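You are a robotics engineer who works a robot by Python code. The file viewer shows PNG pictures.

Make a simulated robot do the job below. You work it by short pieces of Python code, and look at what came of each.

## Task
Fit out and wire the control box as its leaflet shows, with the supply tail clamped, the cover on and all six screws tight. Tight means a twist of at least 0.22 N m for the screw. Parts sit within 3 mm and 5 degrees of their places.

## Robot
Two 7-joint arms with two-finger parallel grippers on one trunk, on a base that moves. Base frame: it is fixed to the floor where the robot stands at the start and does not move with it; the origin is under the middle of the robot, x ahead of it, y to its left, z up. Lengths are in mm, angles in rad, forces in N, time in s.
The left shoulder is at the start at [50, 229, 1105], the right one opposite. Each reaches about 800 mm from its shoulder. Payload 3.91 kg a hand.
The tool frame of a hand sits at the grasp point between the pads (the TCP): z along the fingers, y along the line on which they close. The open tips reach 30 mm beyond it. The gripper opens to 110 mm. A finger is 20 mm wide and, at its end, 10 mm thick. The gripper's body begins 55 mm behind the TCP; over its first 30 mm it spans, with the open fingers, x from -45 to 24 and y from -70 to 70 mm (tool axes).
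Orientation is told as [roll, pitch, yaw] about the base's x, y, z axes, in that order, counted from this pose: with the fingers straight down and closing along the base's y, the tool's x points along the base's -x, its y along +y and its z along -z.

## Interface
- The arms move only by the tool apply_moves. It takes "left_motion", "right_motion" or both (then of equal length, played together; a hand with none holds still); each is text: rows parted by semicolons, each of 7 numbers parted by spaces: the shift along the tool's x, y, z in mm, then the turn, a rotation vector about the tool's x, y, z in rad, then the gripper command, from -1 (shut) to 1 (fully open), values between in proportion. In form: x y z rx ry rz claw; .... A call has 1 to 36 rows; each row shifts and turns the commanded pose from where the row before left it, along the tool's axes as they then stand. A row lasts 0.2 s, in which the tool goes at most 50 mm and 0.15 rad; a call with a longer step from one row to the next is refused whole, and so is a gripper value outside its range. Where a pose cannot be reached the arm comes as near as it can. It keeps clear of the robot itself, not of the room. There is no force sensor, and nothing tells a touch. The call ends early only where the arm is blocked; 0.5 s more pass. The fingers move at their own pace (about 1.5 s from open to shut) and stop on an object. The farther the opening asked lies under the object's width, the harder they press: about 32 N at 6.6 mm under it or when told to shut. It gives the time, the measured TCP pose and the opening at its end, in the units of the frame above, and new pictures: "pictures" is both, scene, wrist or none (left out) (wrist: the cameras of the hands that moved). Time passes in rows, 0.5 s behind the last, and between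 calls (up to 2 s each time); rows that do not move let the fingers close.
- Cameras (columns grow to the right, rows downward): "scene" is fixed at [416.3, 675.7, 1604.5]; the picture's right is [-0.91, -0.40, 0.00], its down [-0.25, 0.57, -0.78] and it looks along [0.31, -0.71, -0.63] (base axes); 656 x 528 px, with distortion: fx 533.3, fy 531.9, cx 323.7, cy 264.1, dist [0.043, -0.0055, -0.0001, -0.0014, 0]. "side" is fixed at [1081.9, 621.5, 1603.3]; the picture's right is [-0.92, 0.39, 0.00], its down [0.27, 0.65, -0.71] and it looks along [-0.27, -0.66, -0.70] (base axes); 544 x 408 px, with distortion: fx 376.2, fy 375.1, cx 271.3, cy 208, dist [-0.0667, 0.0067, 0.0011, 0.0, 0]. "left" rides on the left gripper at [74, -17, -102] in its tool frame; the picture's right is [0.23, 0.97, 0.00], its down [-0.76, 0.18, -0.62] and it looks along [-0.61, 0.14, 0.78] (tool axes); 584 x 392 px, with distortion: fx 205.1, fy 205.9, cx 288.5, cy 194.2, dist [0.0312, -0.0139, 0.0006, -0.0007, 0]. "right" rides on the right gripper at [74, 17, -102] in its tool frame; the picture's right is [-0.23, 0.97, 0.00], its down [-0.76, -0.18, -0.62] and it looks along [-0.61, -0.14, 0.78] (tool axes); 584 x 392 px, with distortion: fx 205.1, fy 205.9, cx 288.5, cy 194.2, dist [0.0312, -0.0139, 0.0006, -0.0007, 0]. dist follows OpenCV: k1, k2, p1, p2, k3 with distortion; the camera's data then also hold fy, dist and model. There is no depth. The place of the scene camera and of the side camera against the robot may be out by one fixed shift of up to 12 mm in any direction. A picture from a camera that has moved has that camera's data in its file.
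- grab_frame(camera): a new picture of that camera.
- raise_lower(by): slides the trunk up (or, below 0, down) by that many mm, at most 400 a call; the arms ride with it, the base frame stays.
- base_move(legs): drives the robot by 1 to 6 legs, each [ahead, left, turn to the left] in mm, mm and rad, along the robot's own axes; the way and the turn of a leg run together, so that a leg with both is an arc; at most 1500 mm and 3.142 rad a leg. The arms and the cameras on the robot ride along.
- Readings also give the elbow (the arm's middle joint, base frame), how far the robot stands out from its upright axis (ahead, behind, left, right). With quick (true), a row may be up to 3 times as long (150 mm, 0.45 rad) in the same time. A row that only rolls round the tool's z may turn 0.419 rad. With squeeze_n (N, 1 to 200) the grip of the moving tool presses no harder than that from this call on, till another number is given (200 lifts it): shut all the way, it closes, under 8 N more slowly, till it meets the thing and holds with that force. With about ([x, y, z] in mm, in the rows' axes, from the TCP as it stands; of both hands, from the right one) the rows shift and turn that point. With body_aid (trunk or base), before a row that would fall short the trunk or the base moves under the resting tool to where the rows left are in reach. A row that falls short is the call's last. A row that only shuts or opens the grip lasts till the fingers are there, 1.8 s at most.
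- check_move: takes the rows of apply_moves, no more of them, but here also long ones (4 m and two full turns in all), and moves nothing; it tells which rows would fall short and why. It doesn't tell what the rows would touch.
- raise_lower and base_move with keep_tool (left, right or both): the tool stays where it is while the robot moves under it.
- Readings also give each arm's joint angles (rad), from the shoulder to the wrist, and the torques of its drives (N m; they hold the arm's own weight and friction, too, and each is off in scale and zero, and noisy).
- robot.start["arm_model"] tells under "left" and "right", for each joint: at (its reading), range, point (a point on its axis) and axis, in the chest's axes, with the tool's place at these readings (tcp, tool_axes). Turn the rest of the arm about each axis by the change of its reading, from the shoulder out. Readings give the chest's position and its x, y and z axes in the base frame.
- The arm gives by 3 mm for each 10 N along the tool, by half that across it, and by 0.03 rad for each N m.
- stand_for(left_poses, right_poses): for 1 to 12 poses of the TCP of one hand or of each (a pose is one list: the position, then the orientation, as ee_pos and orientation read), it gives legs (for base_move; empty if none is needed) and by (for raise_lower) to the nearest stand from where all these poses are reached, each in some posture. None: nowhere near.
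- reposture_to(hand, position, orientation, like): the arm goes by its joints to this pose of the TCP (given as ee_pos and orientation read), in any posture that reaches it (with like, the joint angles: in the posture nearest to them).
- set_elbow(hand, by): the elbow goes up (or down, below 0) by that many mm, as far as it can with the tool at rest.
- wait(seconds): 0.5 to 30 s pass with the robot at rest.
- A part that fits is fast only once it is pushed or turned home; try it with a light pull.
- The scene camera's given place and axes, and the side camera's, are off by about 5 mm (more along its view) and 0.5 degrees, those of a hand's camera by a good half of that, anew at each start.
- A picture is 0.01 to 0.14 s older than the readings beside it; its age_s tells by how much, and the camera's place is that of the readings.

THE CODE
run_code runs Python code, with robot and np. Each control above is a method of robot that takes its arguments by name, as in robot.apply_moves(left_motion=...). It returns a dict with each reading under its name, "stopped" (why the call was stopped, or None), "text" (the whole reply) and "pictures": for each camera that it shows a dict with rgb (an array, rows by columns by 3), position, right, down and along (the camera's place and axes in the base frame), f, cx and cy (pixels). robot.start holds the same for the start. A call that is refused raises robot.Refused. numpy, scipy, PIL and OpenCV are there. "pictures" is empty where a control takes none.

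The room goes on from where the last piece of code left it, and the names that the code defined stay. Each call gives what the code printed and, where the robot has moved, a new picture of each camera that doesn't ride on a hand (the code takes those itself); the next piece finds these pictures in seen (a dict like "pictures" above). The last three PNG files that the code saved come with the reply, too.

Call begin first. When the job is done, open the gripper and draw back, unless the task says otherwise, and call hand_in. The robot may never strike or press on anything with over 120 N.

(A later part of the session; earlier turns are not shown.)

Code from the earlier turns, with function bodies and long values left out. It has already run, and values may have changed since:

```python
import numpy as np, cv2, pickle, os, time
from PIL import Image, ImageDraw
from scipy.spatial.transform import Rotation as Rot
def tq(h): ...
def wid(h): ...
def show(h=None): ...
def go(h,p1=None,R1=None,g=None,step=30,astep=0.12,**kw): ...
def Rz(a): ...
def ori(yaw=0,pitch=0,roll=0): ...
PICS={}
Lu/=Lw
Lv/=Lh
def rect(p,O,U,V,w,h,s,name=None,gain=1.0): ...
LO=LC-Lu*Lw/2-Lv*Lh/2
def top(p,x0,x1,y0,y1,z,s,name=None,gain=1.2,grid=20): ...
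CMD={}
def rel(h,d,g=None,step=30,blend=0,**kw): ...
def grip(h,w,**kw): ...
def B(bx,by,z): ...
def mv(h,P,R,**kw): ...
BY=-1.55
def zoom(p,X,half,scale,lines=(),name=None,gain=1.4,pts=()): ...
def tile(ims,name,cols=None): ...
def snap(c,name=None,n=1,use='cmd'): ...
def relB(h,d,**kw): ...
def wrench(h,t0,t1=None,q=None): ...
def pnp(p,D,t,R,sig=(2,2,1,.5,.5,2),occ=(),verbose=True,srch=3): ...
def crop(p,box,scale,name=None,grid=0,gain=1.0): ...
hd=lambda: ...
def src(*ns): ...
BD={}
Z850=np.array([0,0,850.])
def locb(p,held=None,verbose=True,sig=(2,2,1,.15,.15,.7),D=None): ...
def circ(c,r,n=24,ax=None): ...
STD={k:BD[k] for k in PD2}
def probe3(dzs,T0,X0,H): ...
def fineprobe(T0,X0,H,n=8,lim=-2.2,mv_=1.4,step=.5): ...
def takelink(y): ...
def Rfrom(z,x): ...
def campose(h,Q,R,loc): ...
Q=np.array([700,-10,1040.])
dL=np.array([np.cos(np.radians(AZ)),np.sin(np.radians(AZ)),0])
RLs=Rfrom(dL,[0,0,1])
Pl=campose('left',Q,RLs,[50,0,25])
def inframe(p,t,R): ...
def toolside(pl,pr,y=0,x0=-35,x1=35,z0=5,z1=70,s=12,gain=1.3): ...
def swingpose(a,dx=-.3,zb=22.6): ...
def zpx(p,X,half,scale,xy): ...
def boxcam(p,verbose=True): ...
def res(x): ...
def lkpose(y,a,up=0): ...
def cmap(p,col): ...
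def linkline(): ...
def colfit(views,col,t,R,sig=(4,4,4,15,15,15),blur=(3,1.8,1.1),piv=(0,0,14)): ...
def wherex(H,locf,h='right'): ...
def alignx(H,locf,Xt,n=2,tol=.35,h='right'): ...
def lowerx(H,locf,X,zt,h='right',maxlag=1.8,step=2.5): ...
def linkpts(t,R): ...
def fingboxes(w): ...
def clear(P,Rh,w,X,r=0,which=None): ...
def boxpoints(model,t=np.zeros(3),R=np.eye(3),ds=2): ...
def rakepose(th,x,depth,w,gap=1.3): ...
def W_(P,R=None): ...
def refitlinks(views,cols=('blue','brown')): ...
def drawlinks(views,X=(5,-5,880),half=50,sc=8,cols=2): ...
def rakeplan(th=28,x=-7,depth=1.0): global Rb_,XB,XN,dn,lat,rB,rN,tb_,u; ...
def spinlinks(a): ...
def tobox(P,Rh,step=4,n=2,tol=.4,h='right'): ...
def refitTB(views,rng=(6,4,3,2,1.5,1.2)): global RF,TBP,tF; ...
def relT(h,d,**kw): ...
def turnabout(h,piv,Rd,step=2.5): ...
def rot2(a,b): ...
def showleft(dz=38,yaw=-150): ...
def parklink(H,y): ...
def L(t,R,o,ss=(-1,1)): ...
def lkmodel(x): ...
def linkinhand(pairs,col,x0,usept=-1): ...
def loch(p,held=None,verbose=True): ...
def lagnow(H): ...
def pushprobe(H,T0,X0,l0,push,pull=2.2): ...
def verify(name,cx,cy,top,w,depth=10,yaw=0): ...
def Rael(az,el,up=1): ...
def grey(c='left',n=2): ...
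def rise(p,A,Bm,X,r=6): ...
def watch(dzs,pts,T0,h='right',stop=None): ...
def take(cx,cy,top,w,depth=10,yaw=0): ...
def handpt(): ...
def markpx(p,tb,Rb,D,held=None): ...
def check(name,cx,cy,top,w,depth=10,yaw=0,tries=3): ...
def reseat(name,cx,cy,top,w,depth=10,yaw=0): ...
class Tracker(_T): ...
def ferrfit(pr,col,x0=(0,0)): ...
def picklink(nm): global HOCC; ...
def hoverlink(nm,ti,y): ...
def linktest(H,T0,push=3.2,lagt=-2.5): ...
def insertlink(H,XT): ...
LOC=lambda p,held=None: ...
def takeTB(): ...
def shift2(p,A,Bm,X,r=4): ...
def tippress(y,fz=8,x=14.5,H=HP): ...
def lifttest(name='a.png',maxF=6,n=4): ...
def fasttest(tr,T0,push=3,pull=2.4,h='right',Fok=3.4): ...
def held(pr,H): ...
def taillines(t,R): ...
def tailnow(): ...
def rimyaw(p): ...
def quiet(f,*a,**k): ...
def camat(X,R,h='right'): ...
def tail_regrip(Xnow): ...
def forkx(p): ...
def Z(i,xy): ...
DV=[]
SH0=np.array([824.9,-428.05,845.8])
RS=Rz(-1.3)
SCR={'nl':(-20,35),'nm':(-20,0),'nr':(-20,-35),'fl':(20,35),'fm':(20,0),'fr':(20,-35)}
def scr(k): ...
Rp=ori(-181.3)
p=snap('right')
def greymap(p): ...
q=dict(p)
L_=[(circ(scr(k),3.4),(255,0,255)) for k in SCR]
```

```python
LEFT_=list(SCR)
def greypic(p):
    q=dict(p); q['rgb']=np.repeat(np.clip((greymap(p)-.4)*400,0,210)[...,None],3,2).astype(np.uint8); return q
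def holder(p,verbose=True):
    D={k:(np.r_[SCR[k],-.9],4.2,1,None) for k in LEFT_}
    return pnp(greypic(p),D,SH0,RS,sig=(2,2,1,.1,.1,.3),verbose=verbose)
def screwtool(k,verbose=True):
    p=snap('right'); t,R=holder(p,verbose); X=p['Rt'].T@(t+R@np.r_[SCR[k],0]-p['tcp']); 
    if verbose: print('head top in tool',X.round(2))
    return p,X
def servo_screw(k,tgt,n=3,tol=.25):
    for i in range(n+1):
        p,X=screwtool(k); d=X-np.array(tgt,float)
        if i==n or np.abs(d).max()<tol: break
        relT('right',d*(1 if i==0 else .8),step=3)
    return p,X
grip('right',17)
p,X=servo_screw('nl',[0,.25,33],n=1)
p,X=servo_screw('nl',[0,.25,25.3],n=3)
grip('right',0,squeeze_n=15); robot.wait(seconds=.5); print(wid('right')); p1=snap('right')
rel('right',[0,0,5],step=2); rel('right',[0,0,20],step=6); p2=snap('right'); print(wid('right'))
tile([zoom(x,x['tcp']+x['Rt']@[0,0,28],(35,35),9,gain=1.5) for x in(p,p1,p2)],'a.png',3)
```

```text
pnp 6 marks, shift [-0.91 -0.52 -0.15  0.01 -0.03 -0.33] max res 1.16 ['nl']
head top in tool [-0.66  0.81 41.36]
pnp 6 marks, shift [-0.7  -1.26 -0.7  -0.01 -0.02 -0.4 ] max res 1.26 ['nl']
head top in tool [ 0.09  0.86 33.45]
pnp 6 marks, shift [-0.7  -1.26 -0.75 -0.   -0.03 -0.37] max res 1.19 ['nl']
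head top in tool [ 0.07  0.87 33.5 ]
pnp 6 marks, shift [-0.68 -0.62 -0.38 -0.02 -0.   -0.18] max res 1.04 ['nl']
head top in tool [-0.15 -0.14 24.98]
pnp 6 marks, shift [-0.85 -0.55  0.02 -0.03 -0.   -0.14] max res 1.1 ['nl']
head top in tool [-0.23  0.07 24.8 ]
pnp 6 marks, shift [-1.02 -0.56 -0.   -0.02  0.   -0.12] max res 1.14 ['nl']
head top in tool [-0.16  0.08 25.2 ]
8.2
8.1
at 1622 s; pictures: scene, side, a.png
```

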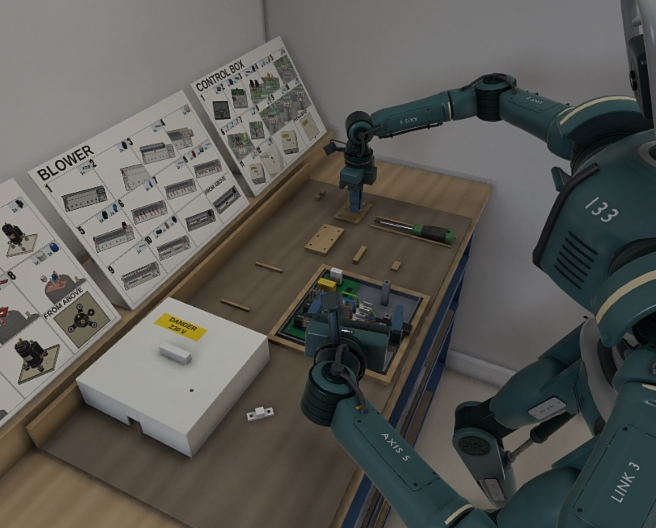

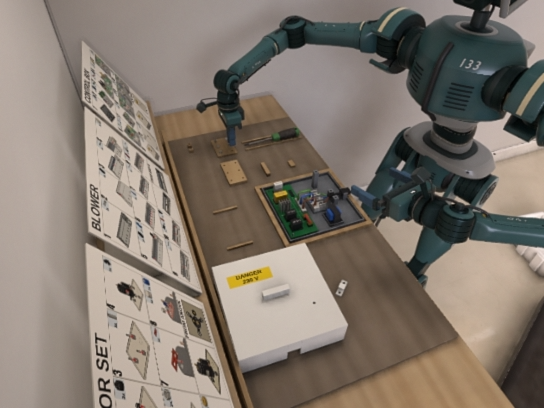

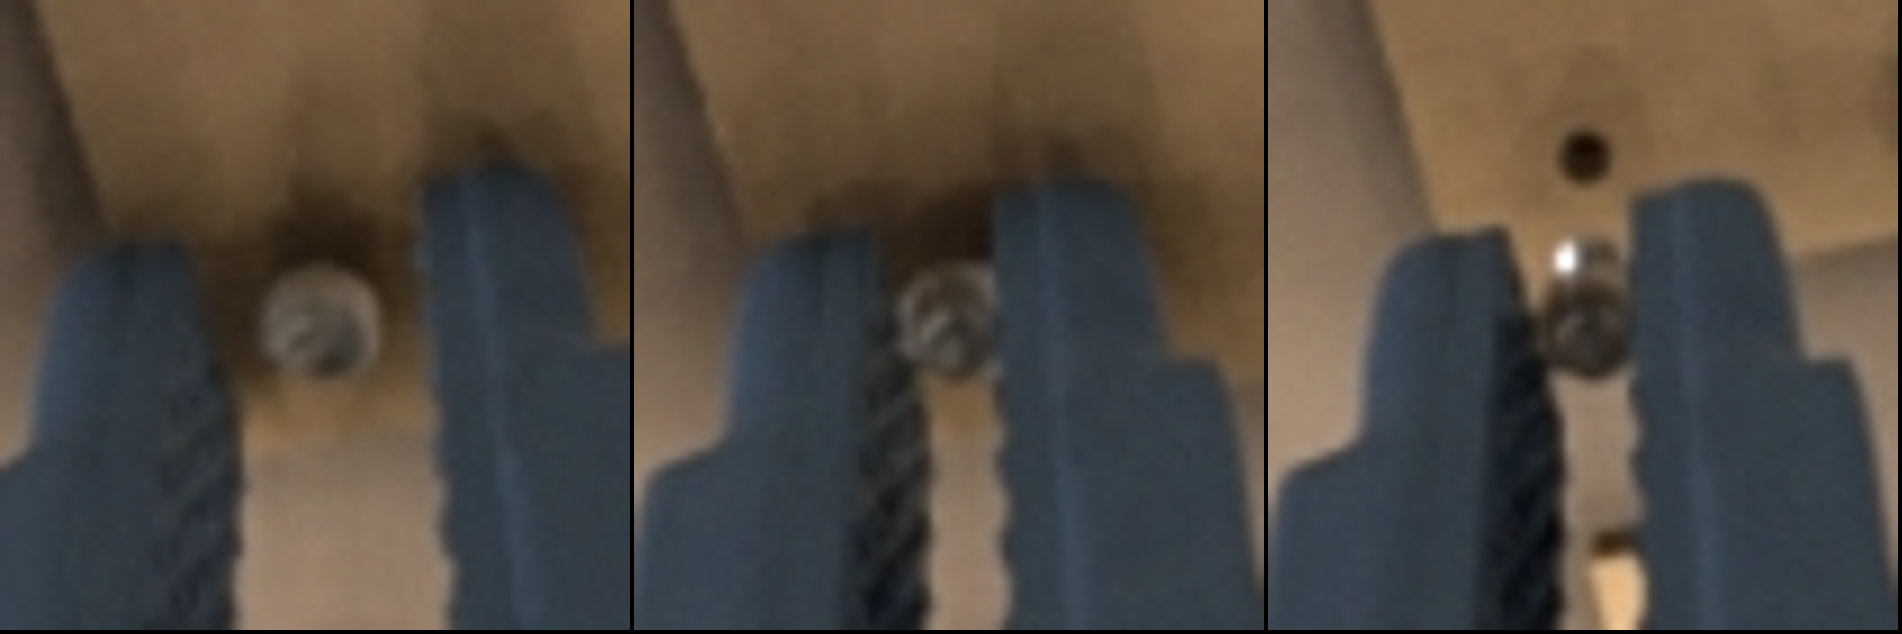

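```python
LEFT_.remove('nl')
go('right',CMD['right'][0]+[0,0,130],step=20)
mv('left',Pl-dL*150+[0,0,60],RLs)
def showscrew(yaws=(-150,-240)):
    out=[]
    for yaw in yaws:
        go('left',Pl-dL*100+[0,0,8],RLs,step=25)
        mv('right',Q-dL*35+[0,0,58],ori(yaw)); go('left',Pl+[0,0,8],RLs,step=25); out.append((snap('left'),snap('right')))
    return out
# the right hand's body stays above and ahead of the left camera: check first
camL=Pl+[0,0,8]+RLs@[74,-17,-102]; Pr=Q-dL*35+[0,0,58]
for yaw in(-150,-240): print(yaw,(ori(yaw).T@(camL-Pr)).round(0))
```

```text
-150 [ 17. -92.  26.]
-240 [-92. -17.  26.]
at 1625 s; pictures: scene, side
```

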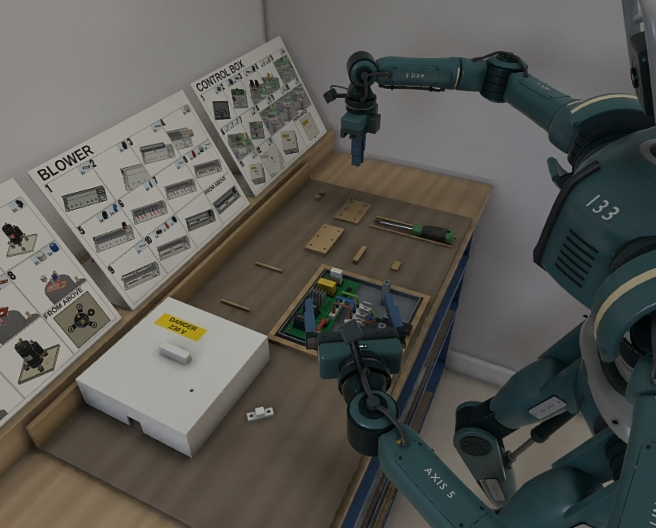

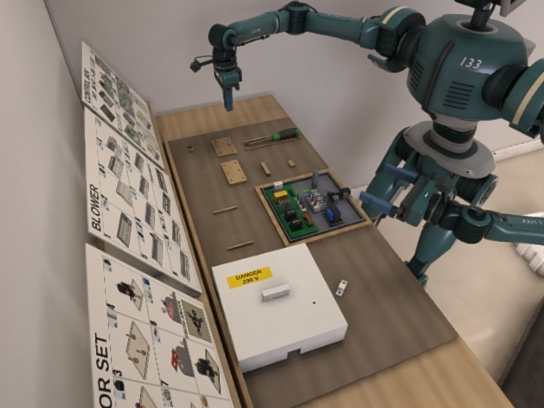

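```python
vs=showscrew(); go('left',Pl-dL*100+[0,0,8],RLs,step=25)
def toolside2(pl,pr,axis,u0=-12,u1=12,z0=20,z1=44,s=35,gain=1.3):
    q=inframe(pl,pr['tcp'],pr['Rt']); U=np.eye(3)[axis]; im=Image.fromarray(rect(q,U*u0+[0,0,z0],U,[0,0,1],u1-u0,z1-z0,s,None,gain)); d=ImageDraw.Draw(im)
    for x in range(int(u0),int(u1)+1,2): d.line([(x-u0)*s,0,(x-u0)*s,10],fill=(255,0,0)); d.text(((x-u0)*s-6,12),str(x),fill=(255,0,0))
    for z in range(int(z0),int(z1)+1,2): d.line([0,(z-z0)*s,10,(z-z0)*s],fill=(255,0,0)); d.text((12,(z-z0)*s-5),str(z),fill=(255,0,0))
    return im
tile([toolside2(*vs[0],0),toolside2(*vs[1],1)],'a.png',2)
```

```text
at 1638 s; pictures: scene, side, a.png
```

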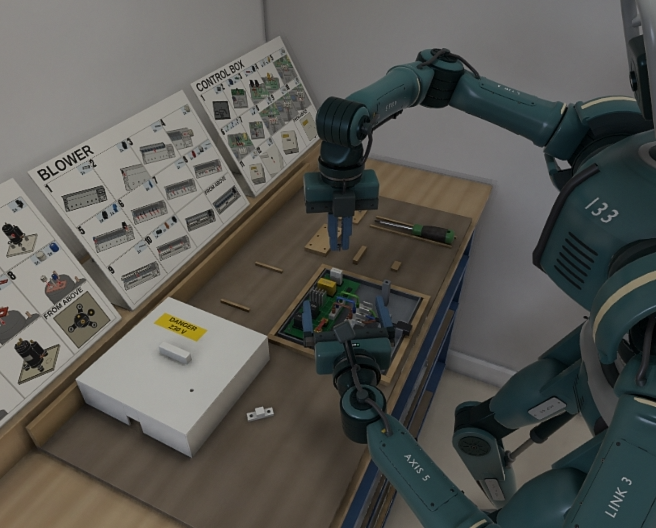

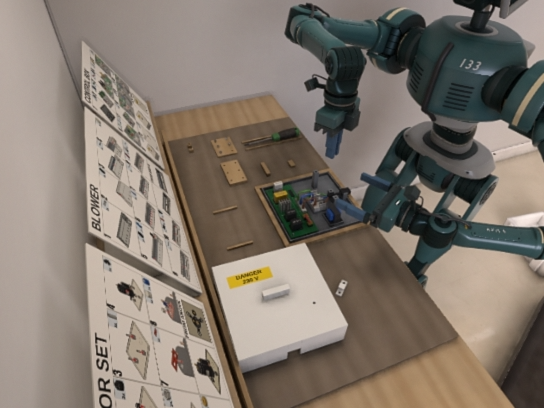

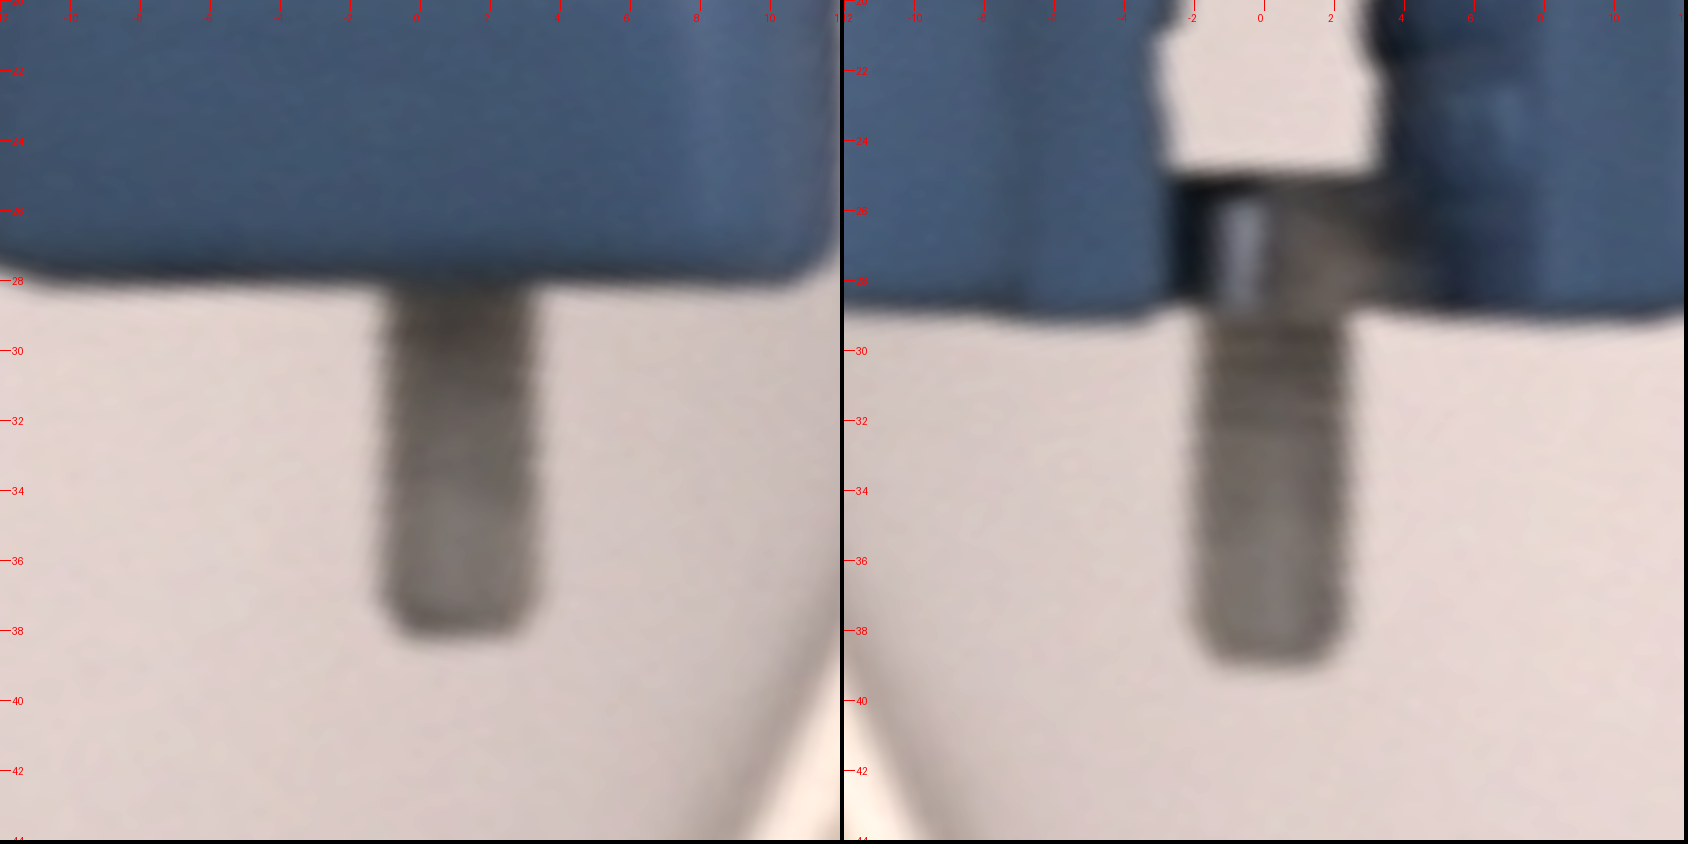

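```python
go('left',Pl-dL*150+[0,0,60],RLs,step=30)
Rs0=Rz(BY)@ori(0); XS=np.array([0,.25,39.])
mv('right',B(-22,0,1000),Rs0); go('right',B(-22,0.3,854.2+39+14),Rs0,step=15); show('right')
DALL={**STD,**{k:v for k,v in BD.items() if k[0] in 'hde'}}
def boxview(h='right',D=None,verbose=True):
    p=snap(h); tb,Rb=locb(p,None,verbose,D=D or DALL); q=inframe(p,tb,Rb); q['tcp']=Rb.T@(p['tcp']-tb); q['Rt']=Rb.T@p['Rt']; q['lag']=p['meas'][0]-p['cmd'][0]; return q
def screwlines(q,XS=XS):
    T=lambda X:X@q['Rt'].T+q['tcp']
    return [(T(circ(XS-[0,0,13.9],3.4)),(255,0,255)),(T(circ(XS-[0,0,.6],2.35)),(255,255,0))]
q=boxview(); print(q['tcp']+q['Rt']@XS,Rot.from_matrix(q['Rt']@ori(0).T).as_rotvec(degrees=True).round(2))
HOLES={'blue':np.array([-21.9,.3,854.2]),'brown':np.array([-21.9,18.3,854.2]),'green':np.array([-21.9,-17.7,854.2])}
zoom(q,[-30,0,860],(50,45),11,lines=screwlines(q)+[(circ(X,2.7),(0,255,0)) for X in HOLES.values()]+[(circ(STD[k][0]+Z850,3),(0,255,0)) for k in('cl','cr')],name='a.png',gain=1.3)
```

```text
right [657.5, -53.8, 908.6] [0.002, -0.001, -0.03] w 8.1 q [1.42, 0.5, -1.66, 1.78, -1.74, 1.44, -1.59] elb [623.0, -348.0, 1142.0]
pnp 4 marks, shift [-0.53 -0.42 -0.77  0.   -0.01  0.1 ] max res 0.24 []
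[-21.53933706   0.79058964 869.31520815] [ 0.03 -0.   -0.14]
at 1648 s; pictures: scene, side, a.png
```

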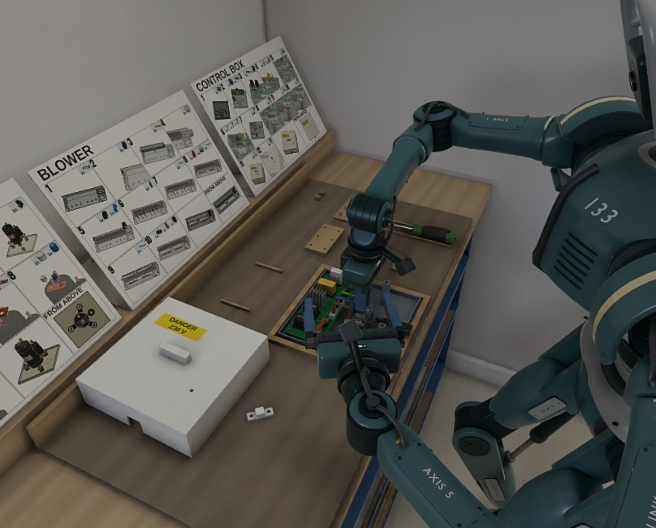

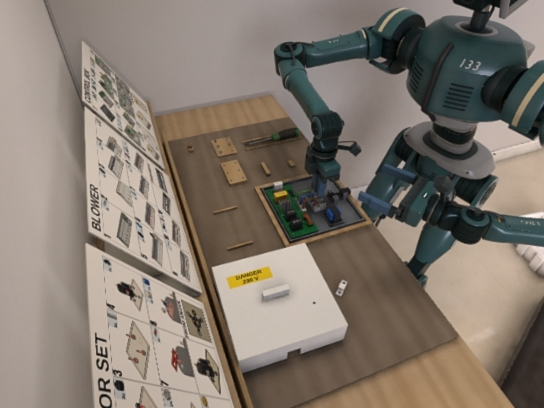

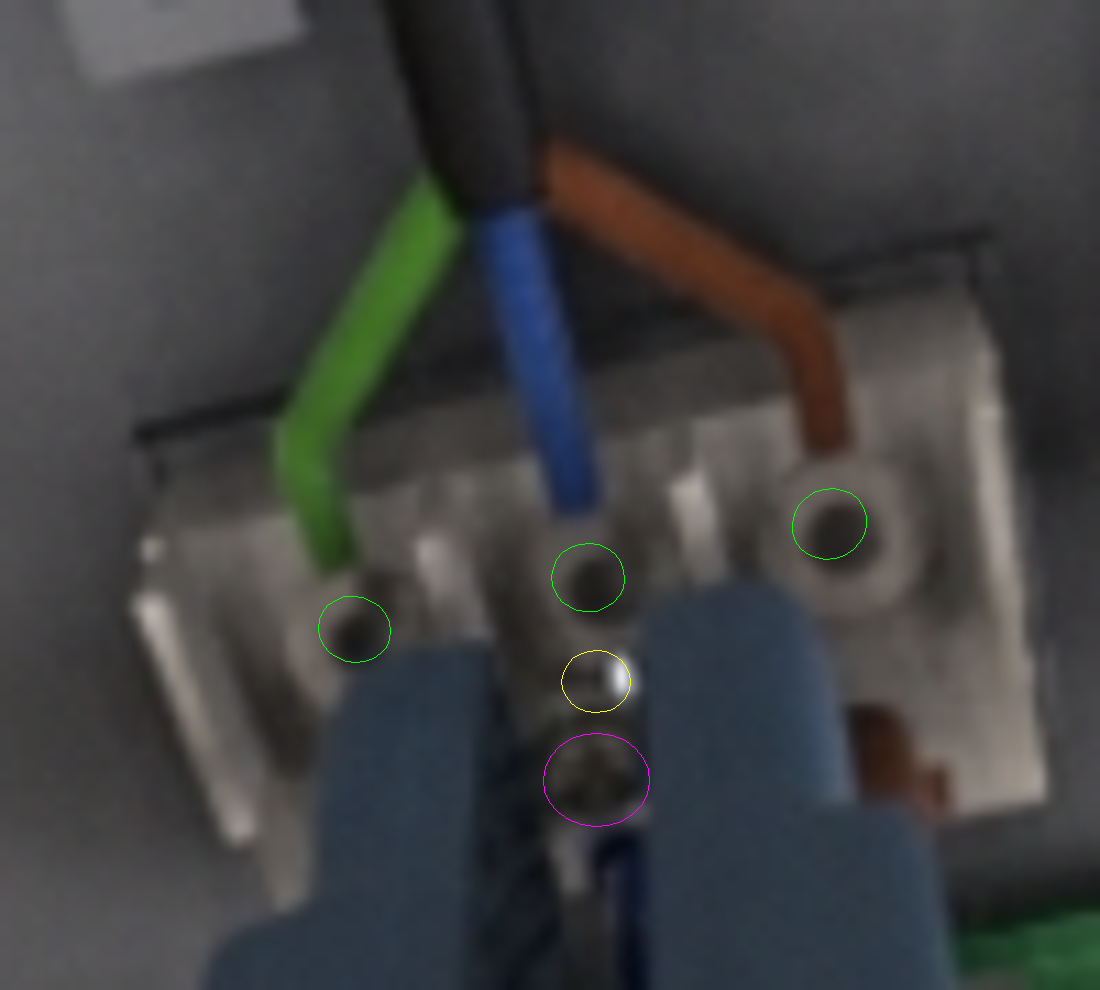

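```python
def tipnow(verbose=False,n=2):
    qs=[boxview(verbose=verbose) for i in range(n)]; return qs[-1],np.mean([q['tcp']+q['Rt']@XS for q in qs],0)
def tipto(Xt,n=3,tol=.15,step=3):
    for i in range(n+1):
        q,X=tipnow(); d=np.array(Xt)-X
        if i==n or (np.abs(d[:2]).max()<tol and abs(d[2])<.6): break
        relB('right',d*(1 if i==0 else .8),step=step)
    print('tip at',X.round(2)); return q,X
def tipdown(Xt,zmin,dz=.6,fmax=4.5):
    T0=tq('right'); q,X=tipnow(); z0=X[2]; gone=0
    while z0-gone>zmin:
        d=(np.array(Xt)-X)[:2]; d=np.where(np.abs(d)>.15,d*.6,0) if X[2]>Xt[2]+1.3 else [0,0]
        relB('right',np.r_[d,-dz],step=2); gone+=dz; q,X=tipnow(); F=wrench('right',T0)[0]; lag=X[2]-(z0-gone)
        print(X.round(2),'lag %.2f'%lag,'F',F.round(1))
        if lag>1.3 and F[2]<-fmax*.6 or lag>2: break
    return q,X
Xt=np.array([-21.7,.45,854.2])
q,X=tipto(Xt+[0,0,7],step=4); q,X=tipto(Xt+[0,0,4.2])
q,X=tipdown(Xt,850.5)
zoom(q,[-24,0,860],(40,35),13,lines=screwlines(q)+[(circ(X,2.7),(0,255,0)) for X in HOLES.values()],name='a.png',gain=1.8)
```

```text
tip at [-21.56   0.5  860.93]
tip at [-22.05   0.57 857.66]
[-21.83   0.92 857.85] lag 0.79 F [-0.3  0.  -0.4]
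[-21.58   0.54 857.23] lag 0.77 F [-0.1 -2.3 -1.2]
[-21.36   0.02 856.62] lag 0.76 F [-0.3 -2.2 -0.2]
[-21.31  -0.04 856.1 ] lag 0.84 F [-0.  -0.  -1.4]
[-21.64   0.65 855.02] lag 0.36 F [-0.2 -0.4 -0.7]
[-21.77   0.84 854.83] lag 0.77 F [-0.4 -1.6 -0.7]
[-21.77   0.85 854.82] lag 1.36 F [ 0.1 -0.2 -4.6]
at 1654 s; pictures: scene, side, a.png
```

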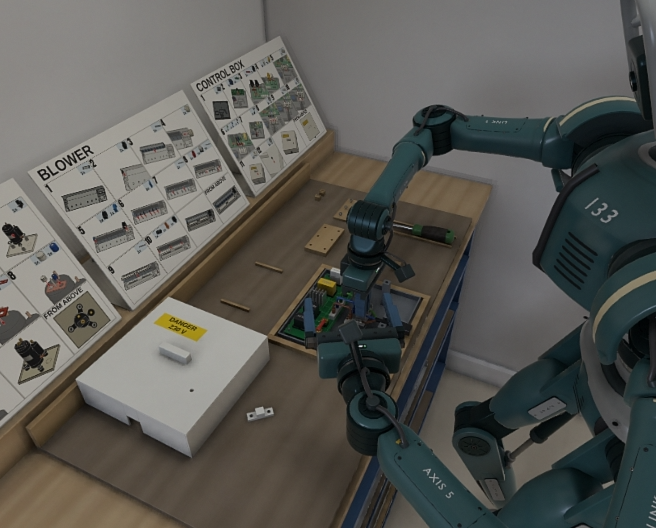

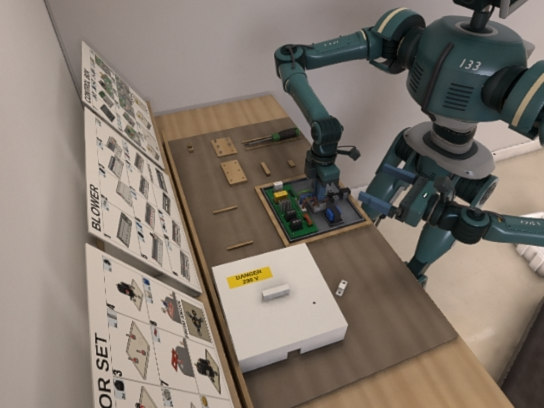

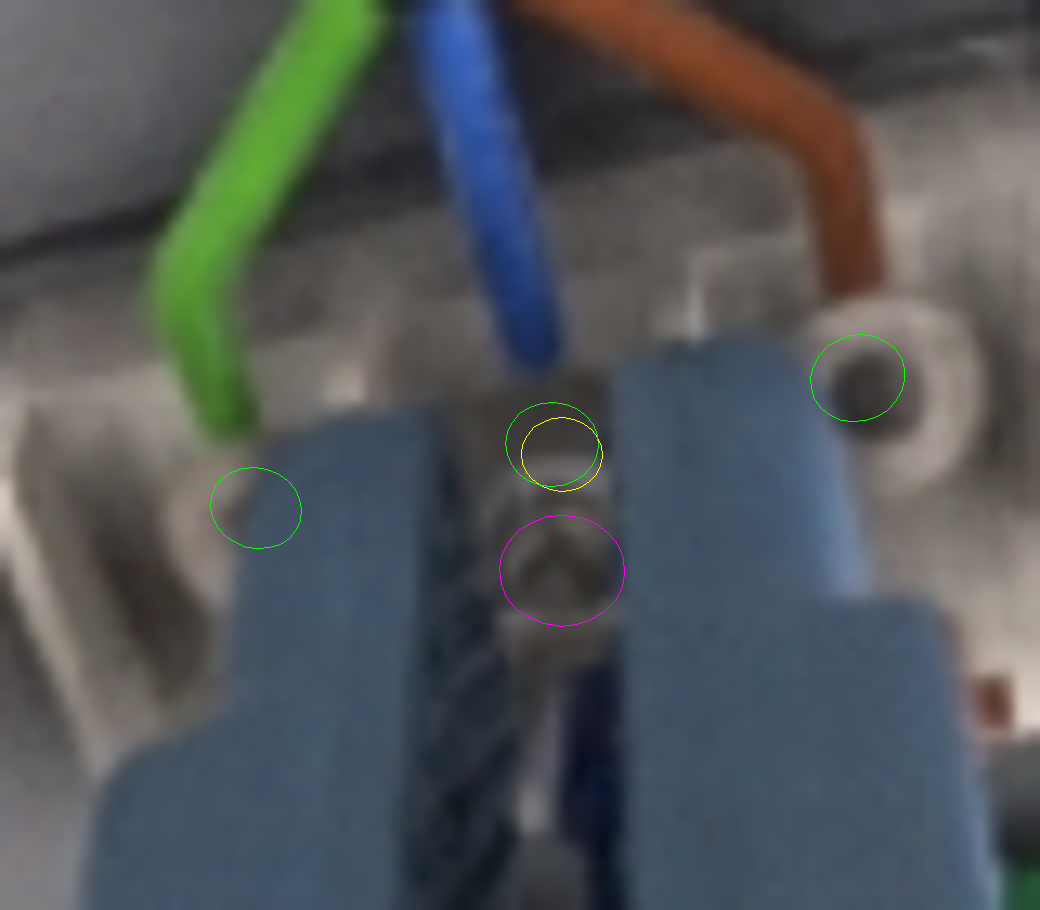

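```python
rel('right',[0,0,6],step=2); rel('right',[0,0,90],step=15)
mv('right',scr('nl')+[0,0,110],Rp); go('right',scr('nl')+[0,0,25.2+12],Rp,step=10)
p,X=servo_screw('nl',[0,.25,25.2+9],n=2,tol=.2)
t,R=holder(p); q=inframe(p,t,R); q['tcp']=R.T@(p['tcp']-t); q['Rt']=R.T@p['Rt']
zoom(q,[-20,35,-5],(35,30),14,lines=screwlines(q)+[(circ([-20,35,-8],2.7),(0,255,0))],name='a.png',gain=1.6)
```

```text
pnp 5 marks, shift [-0.68 -0.93 -0.59 -0.   -0.   -0.15] max res 0.32 []
head top in tool [-0.33  0.86 37.67]
pnp 5 marks, shift [ 0.67 -0.59 -0.48 -0.01 -0.01 -0.1 ] max res 0.29 []
head top in tool [ 1.51  0.22 34.17]
pnp 5 marks, shift [ 0.11 -0.14 -0.18  0.01 -0.02 -0.1 ] max res 0.39 []
head top in tool [-0.52 -0.42 33.92]
pnp 5 marks, shift [ 0.11 -0.14 -0.18  0.01 -0.02 -0.1 ] max res 0.39 []
at 1666 s; pictures: scene, side, a.png
```

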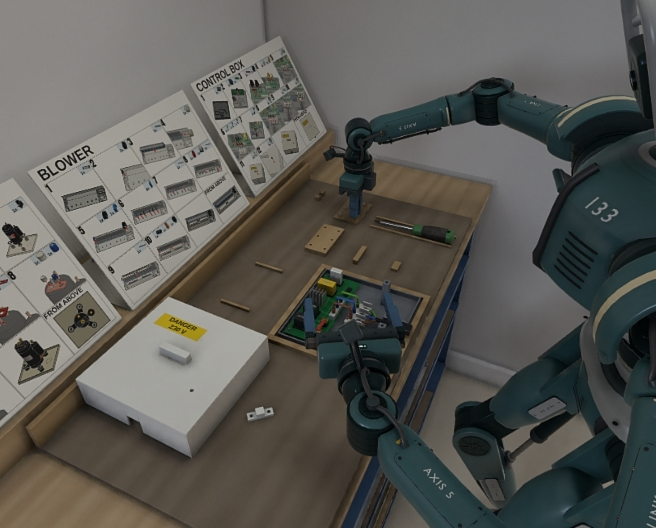

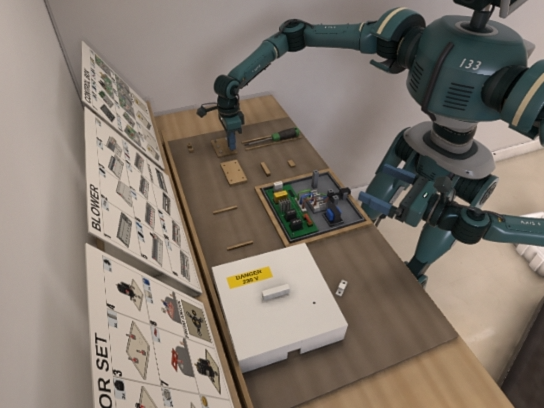

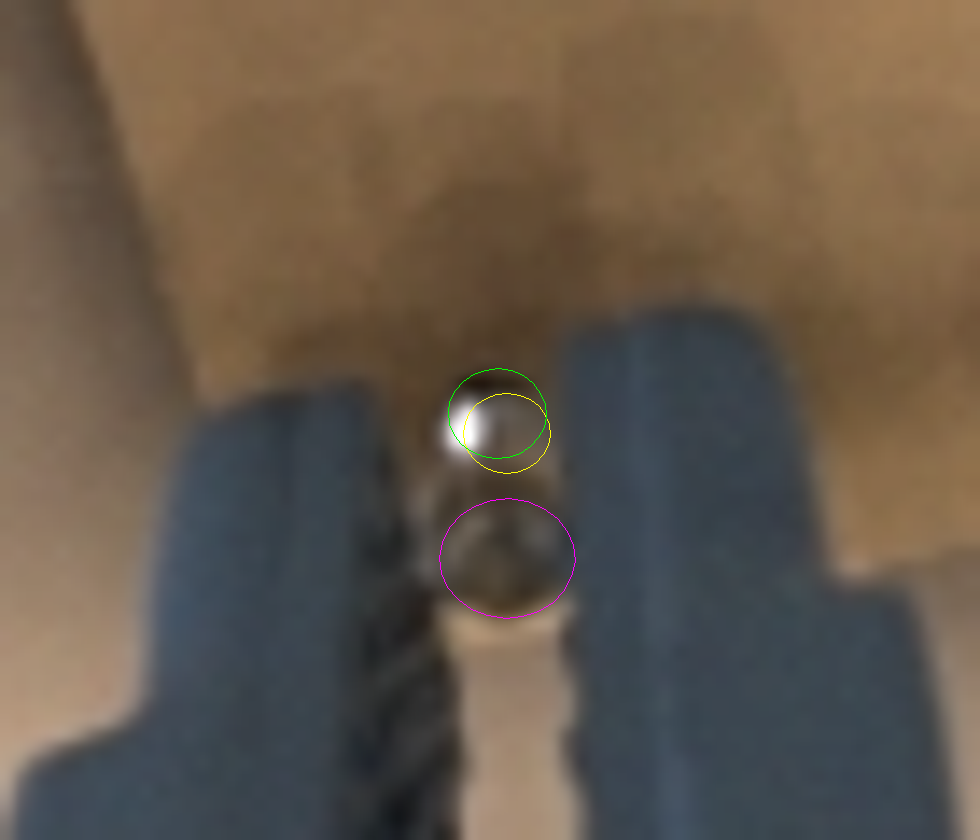

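```python
XS=np.array([0,-.15,39.])
T0=tq('right')
for i in range(9):
    d=X-[0,-.4,X[2]]; d=np.where(np.abs(d)>.2,d*.5,0) if X[2]>30.5 else np.zeros(3)
    relT('right',d+[0,0,1.0],step=2); p,X=screwtool('nl',False); F=wrench('right',T0)[0]; print(X.round(2),F.round(1))
    if X[2]<26.2 or F[2]<-6: break
```

```text
[-0.56 -0.47 33.25] [-0.2 -0.2 -0.9]
[-0.6  -0.54 32.66] [-1.8 -0.1  0.6]
[ 0.17 -0.76 31.54] [ 0.  -0.1 -1.2]
[ 0.33  0.15 30.39] [-1.5  0.3 -0.5]
[-0.08 -0.16 29.43] [-0.5 -0.5 -0.8]
[ 0.49 -0.18 28.28] [-0.9 -1.   0.4]
[ 0.42 -0.18 27.85] [-0.3 -0.6 -1.3]
[ 0.41 -0.14 26.56] [-0.6 -0.3 -0.7]
[ 0.39 -0.13 26.15] [-0.6 -0.4 -1.2]
at 1670 s; pictures: scene, side
```

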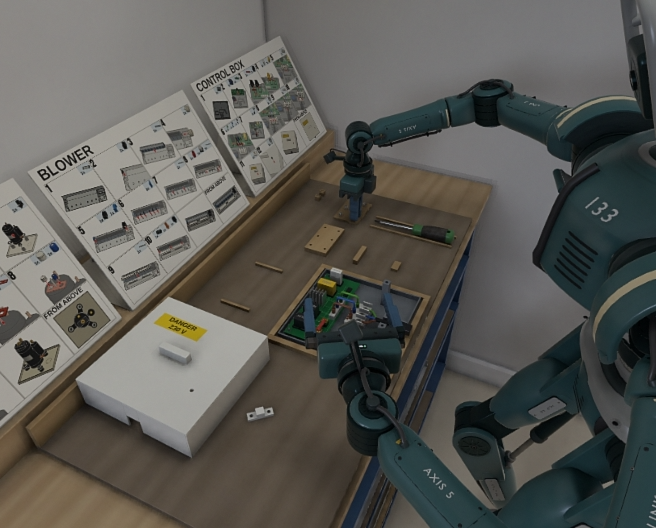

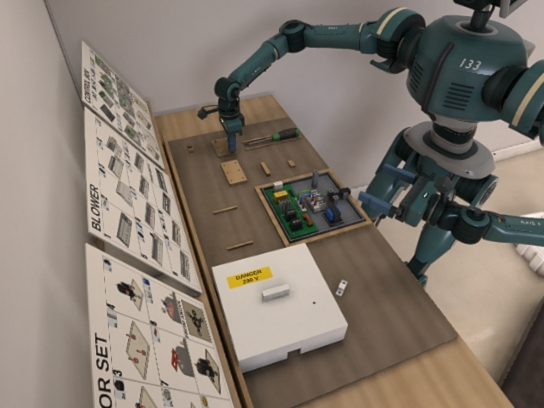

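```python
grip('right',14); 
p,X=servo_screw('nl',[0,-.2,27.0],n=3,tol=.3)
grip('right',0,squeeze_n=12); robot.wait(seconds=.5); print(wid('right')); p1,X1=screwtool('nl')
rel('right',[0,0,3.5],step=2); p2,X2=screwtool('nl'); print(wid('right'))
def inhandlines(p,XS):
    T=lambda X:X@p['Rt'].T+p['tcp']
    return [(T(circ(XS-[0,0,13.9],3.4)),(255,0,255)),(T(circ(XS-[0,0,.6],2.35)),(255,255,0))]
XS2=np.array([X1[0],-.15,X1[2]+13.8])
tile([zoom(x,x['tcp']+x['Rt']@[0,0,30],(25,25),12,gain=1.7,lines=inhandlines(x,XS2)) for x in(p,p1,p2)],'a.png',3)
```

```text
pnp 5 marks, shift [ 0.06 -0.11  0.26 -0.01  0.02 -0.08] max res 0.38 []
head top in tool [ 0.3  -0.09 24.43]
pnp 5 marks, shift [ 0.27  0.5  -0.92  0.   -0.02 -0.05] max res 0.19 []
head top in tool [ 0.2  -0.91 28.24]
pnp 5 marks, shift [ 0.13 -0.04 -0.63 -0.01 -0.01 -0.02] max res 0.25 []
head top in tool [-0.22  0.35 27.24]
pnp 5 marks, shift [-0.02 -0.76 -1.02 -0.01 -0.   -0.04] max res 0.22 []
head top in tool [-0.04  0.62 27.11]
8.2
pnp 5 marks, shift [ 0.51 -0.19 -0.17 -0.01 -0.01 -0.1 ] max res 0.22 []
head top in tool [ 0.51  0.   26.24]
pnp 5 marks, shift [ 0.34 -0.12  0.53 -0.   -0.02 -0.12] max res 0.28 []
head top in tool [ 0.43 -0.41 29.12]
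8.2
at 1675 s; pictures: scene, side, a.png
```

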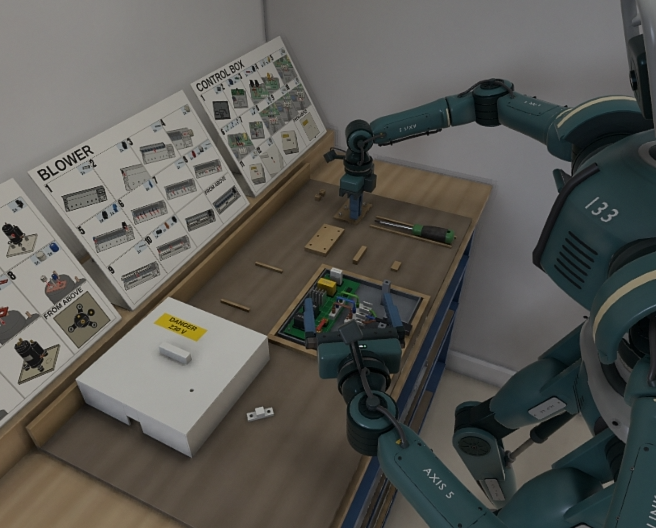

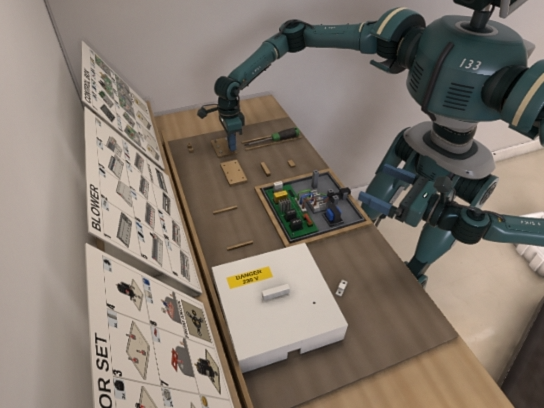

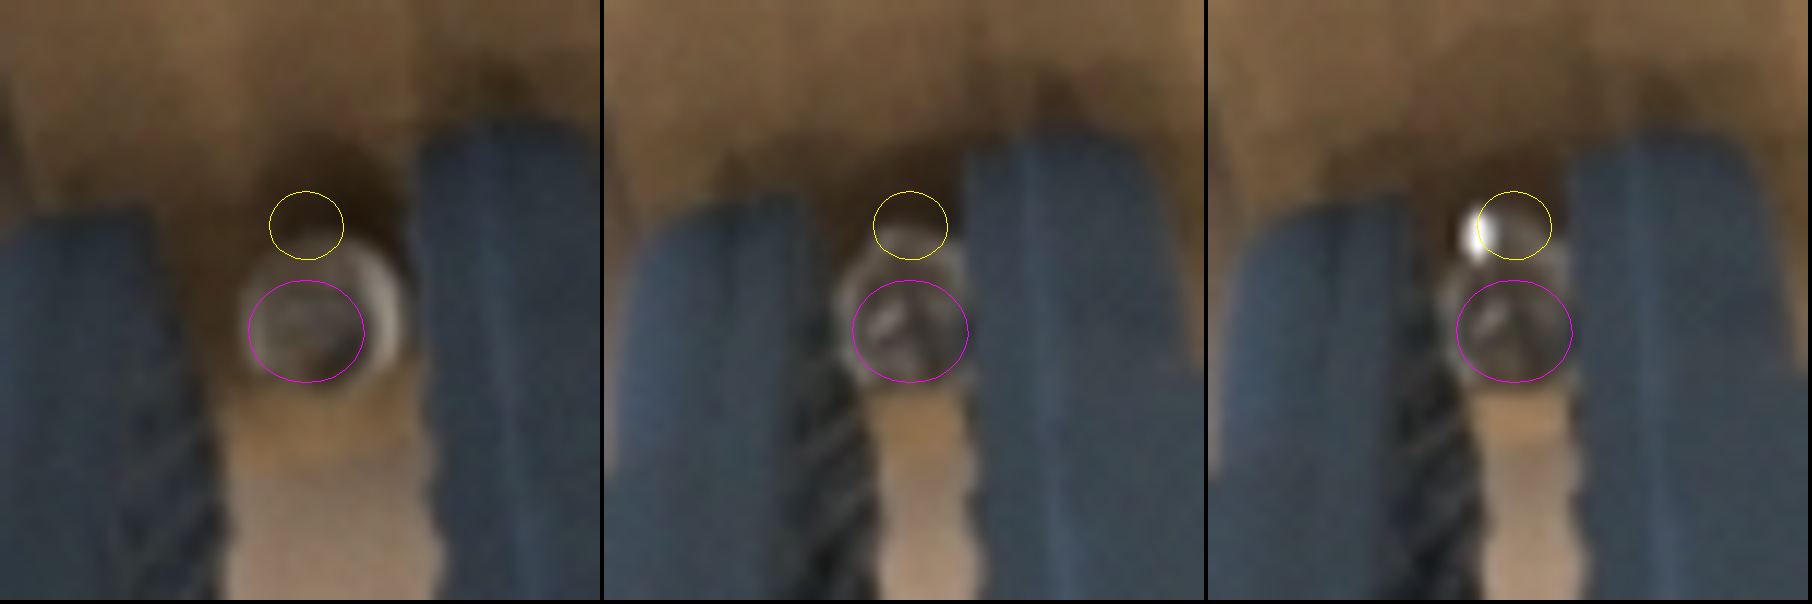

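```python
rel('right',[0,0,-3.0],step=2); grip('right',14); robot.wait(seconds=.5)
p,X=screwtool('nl'); rel('right',[0,0,27.3-X[2]],step=2); robot.wait(seconds=.5); p,X=screwtool('nl')
for i in range(2):
    if abs(X[2]-27.3)<.3: break
    rel('right',[0,0,(27.3-X[2])*.8],step=2); robot.wait(seconds=.5); p,X=screwtool('nl')
grip('right',0,squeeze_n=12); robot.wait(seconds=.5); print(wid('right')); p1,X1=screwtool('nl')
rel('right',[0,0,3.5],step=2); p2,X2=screwtool('nl'); print(wid('right'))
XS2=np.array([X1[0],-.15,X1[2]+13.8])
tile([zoom(x,x['tcp']+x['Rt']@[0,0,30],(25,25),12,gain=1.7,lines=inhandlines(x,XS2)) for x in(p,p1,p2)],'a.png',3)
```

```text
pnp 5 marks, shift [ 0.29 -0.12 -0.61 -0.   -0.01 -0.08] max res 0.22 []
head top in tool [ 0.33 -0.3  27.3 ]
pnp 5 marks, shift [ 0.27 -0.   -0.59  0.01  0.01 -0.03] max res 0.37 []
head top in tool [ 0.27 -0.39 27.28]
8.0
pnp 5 marks, shift [ 0.33 -0.31 -0.61  0.   -0.02 -0.22] max res 0.21 []
head top in tool [ 0.45 -0.1  27.34]
pnp 5 marks, shift [ 0.32 -0.45 -0.18  0.   -0.01 -0.15] max res 0.35 []
head top in tool [ 0.43  0.03 30.55]
7.9
at 1679 s; pictures: scene, side, a.png
```

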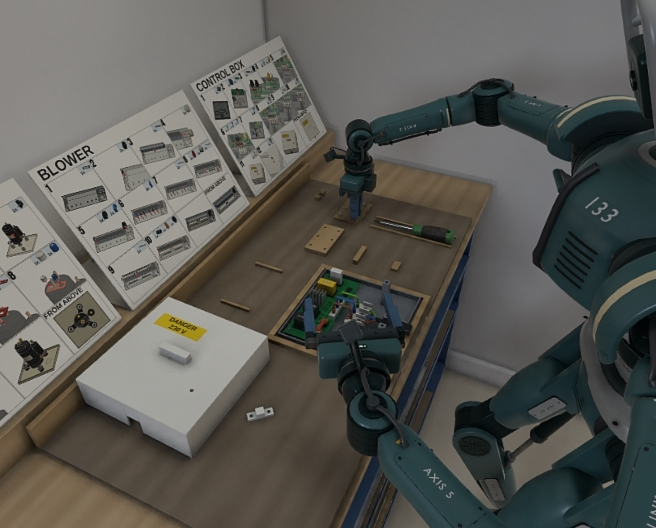

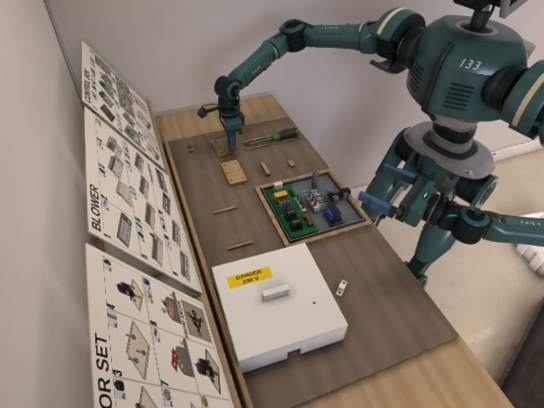

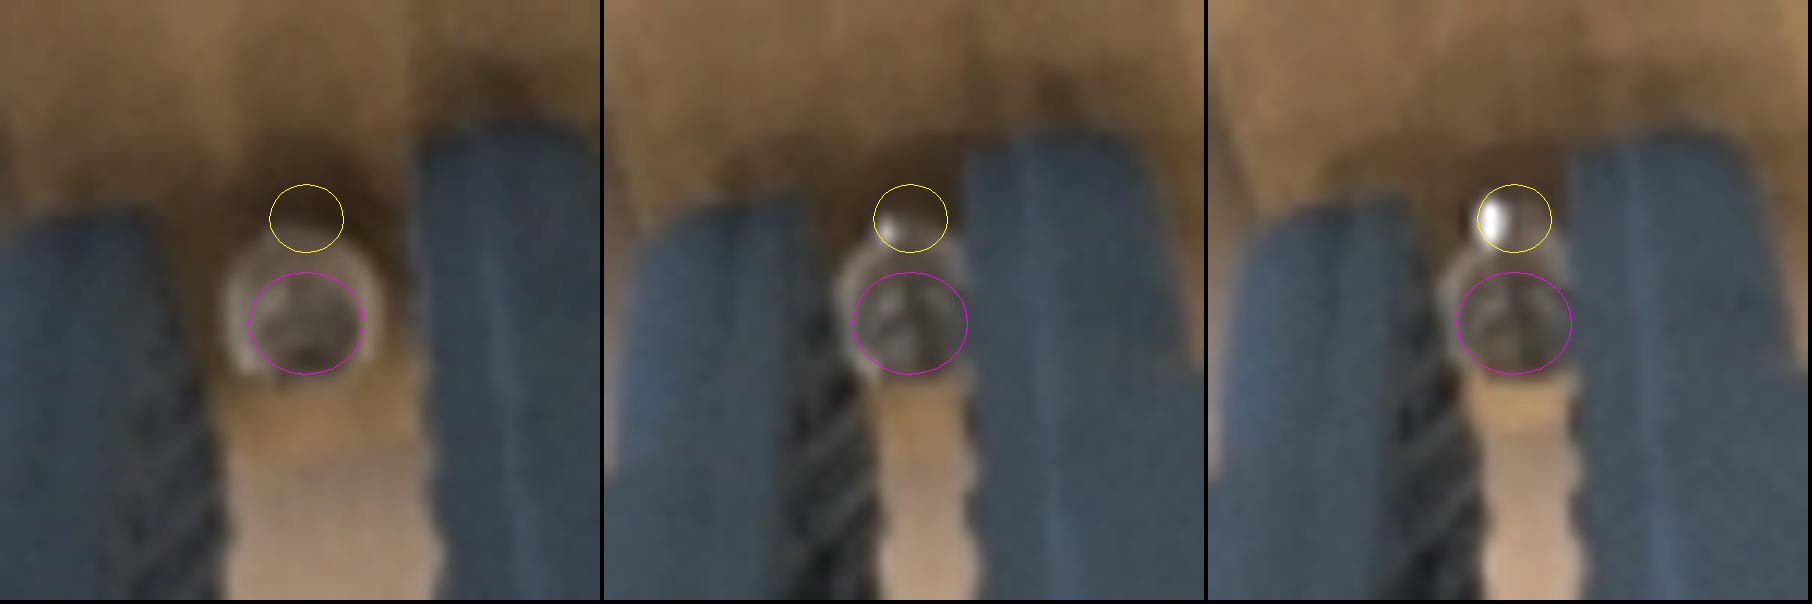

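```python
robot.wait(seconds=6); p3,_=screwtool('nl',False); print(wid('right'))
a_=[zoom(x,x['tcp']+x['Rt']@[0,0,30],(25,25),12,gain=1.7,lines=inhandlines(x,XS2)) for x in(p2,p3)]
if wid('right')>7.5:
    rel('right',[0,0,6],step=2); go('right',CMD['right'][0]+[0,0,130],step=15)
    vs=showscrew(); go('left',Pl-dL*100+[0,0,8],RLs,step=25); print(wid('right'))
    tile([toolside2(*vs[0],0,s=25),toolside2(*vs[1],1,s=25)]+a_,'a.png',2)
```

```text
7.9
7.9
at 1702 s; pictures: scene, side, a.png
```

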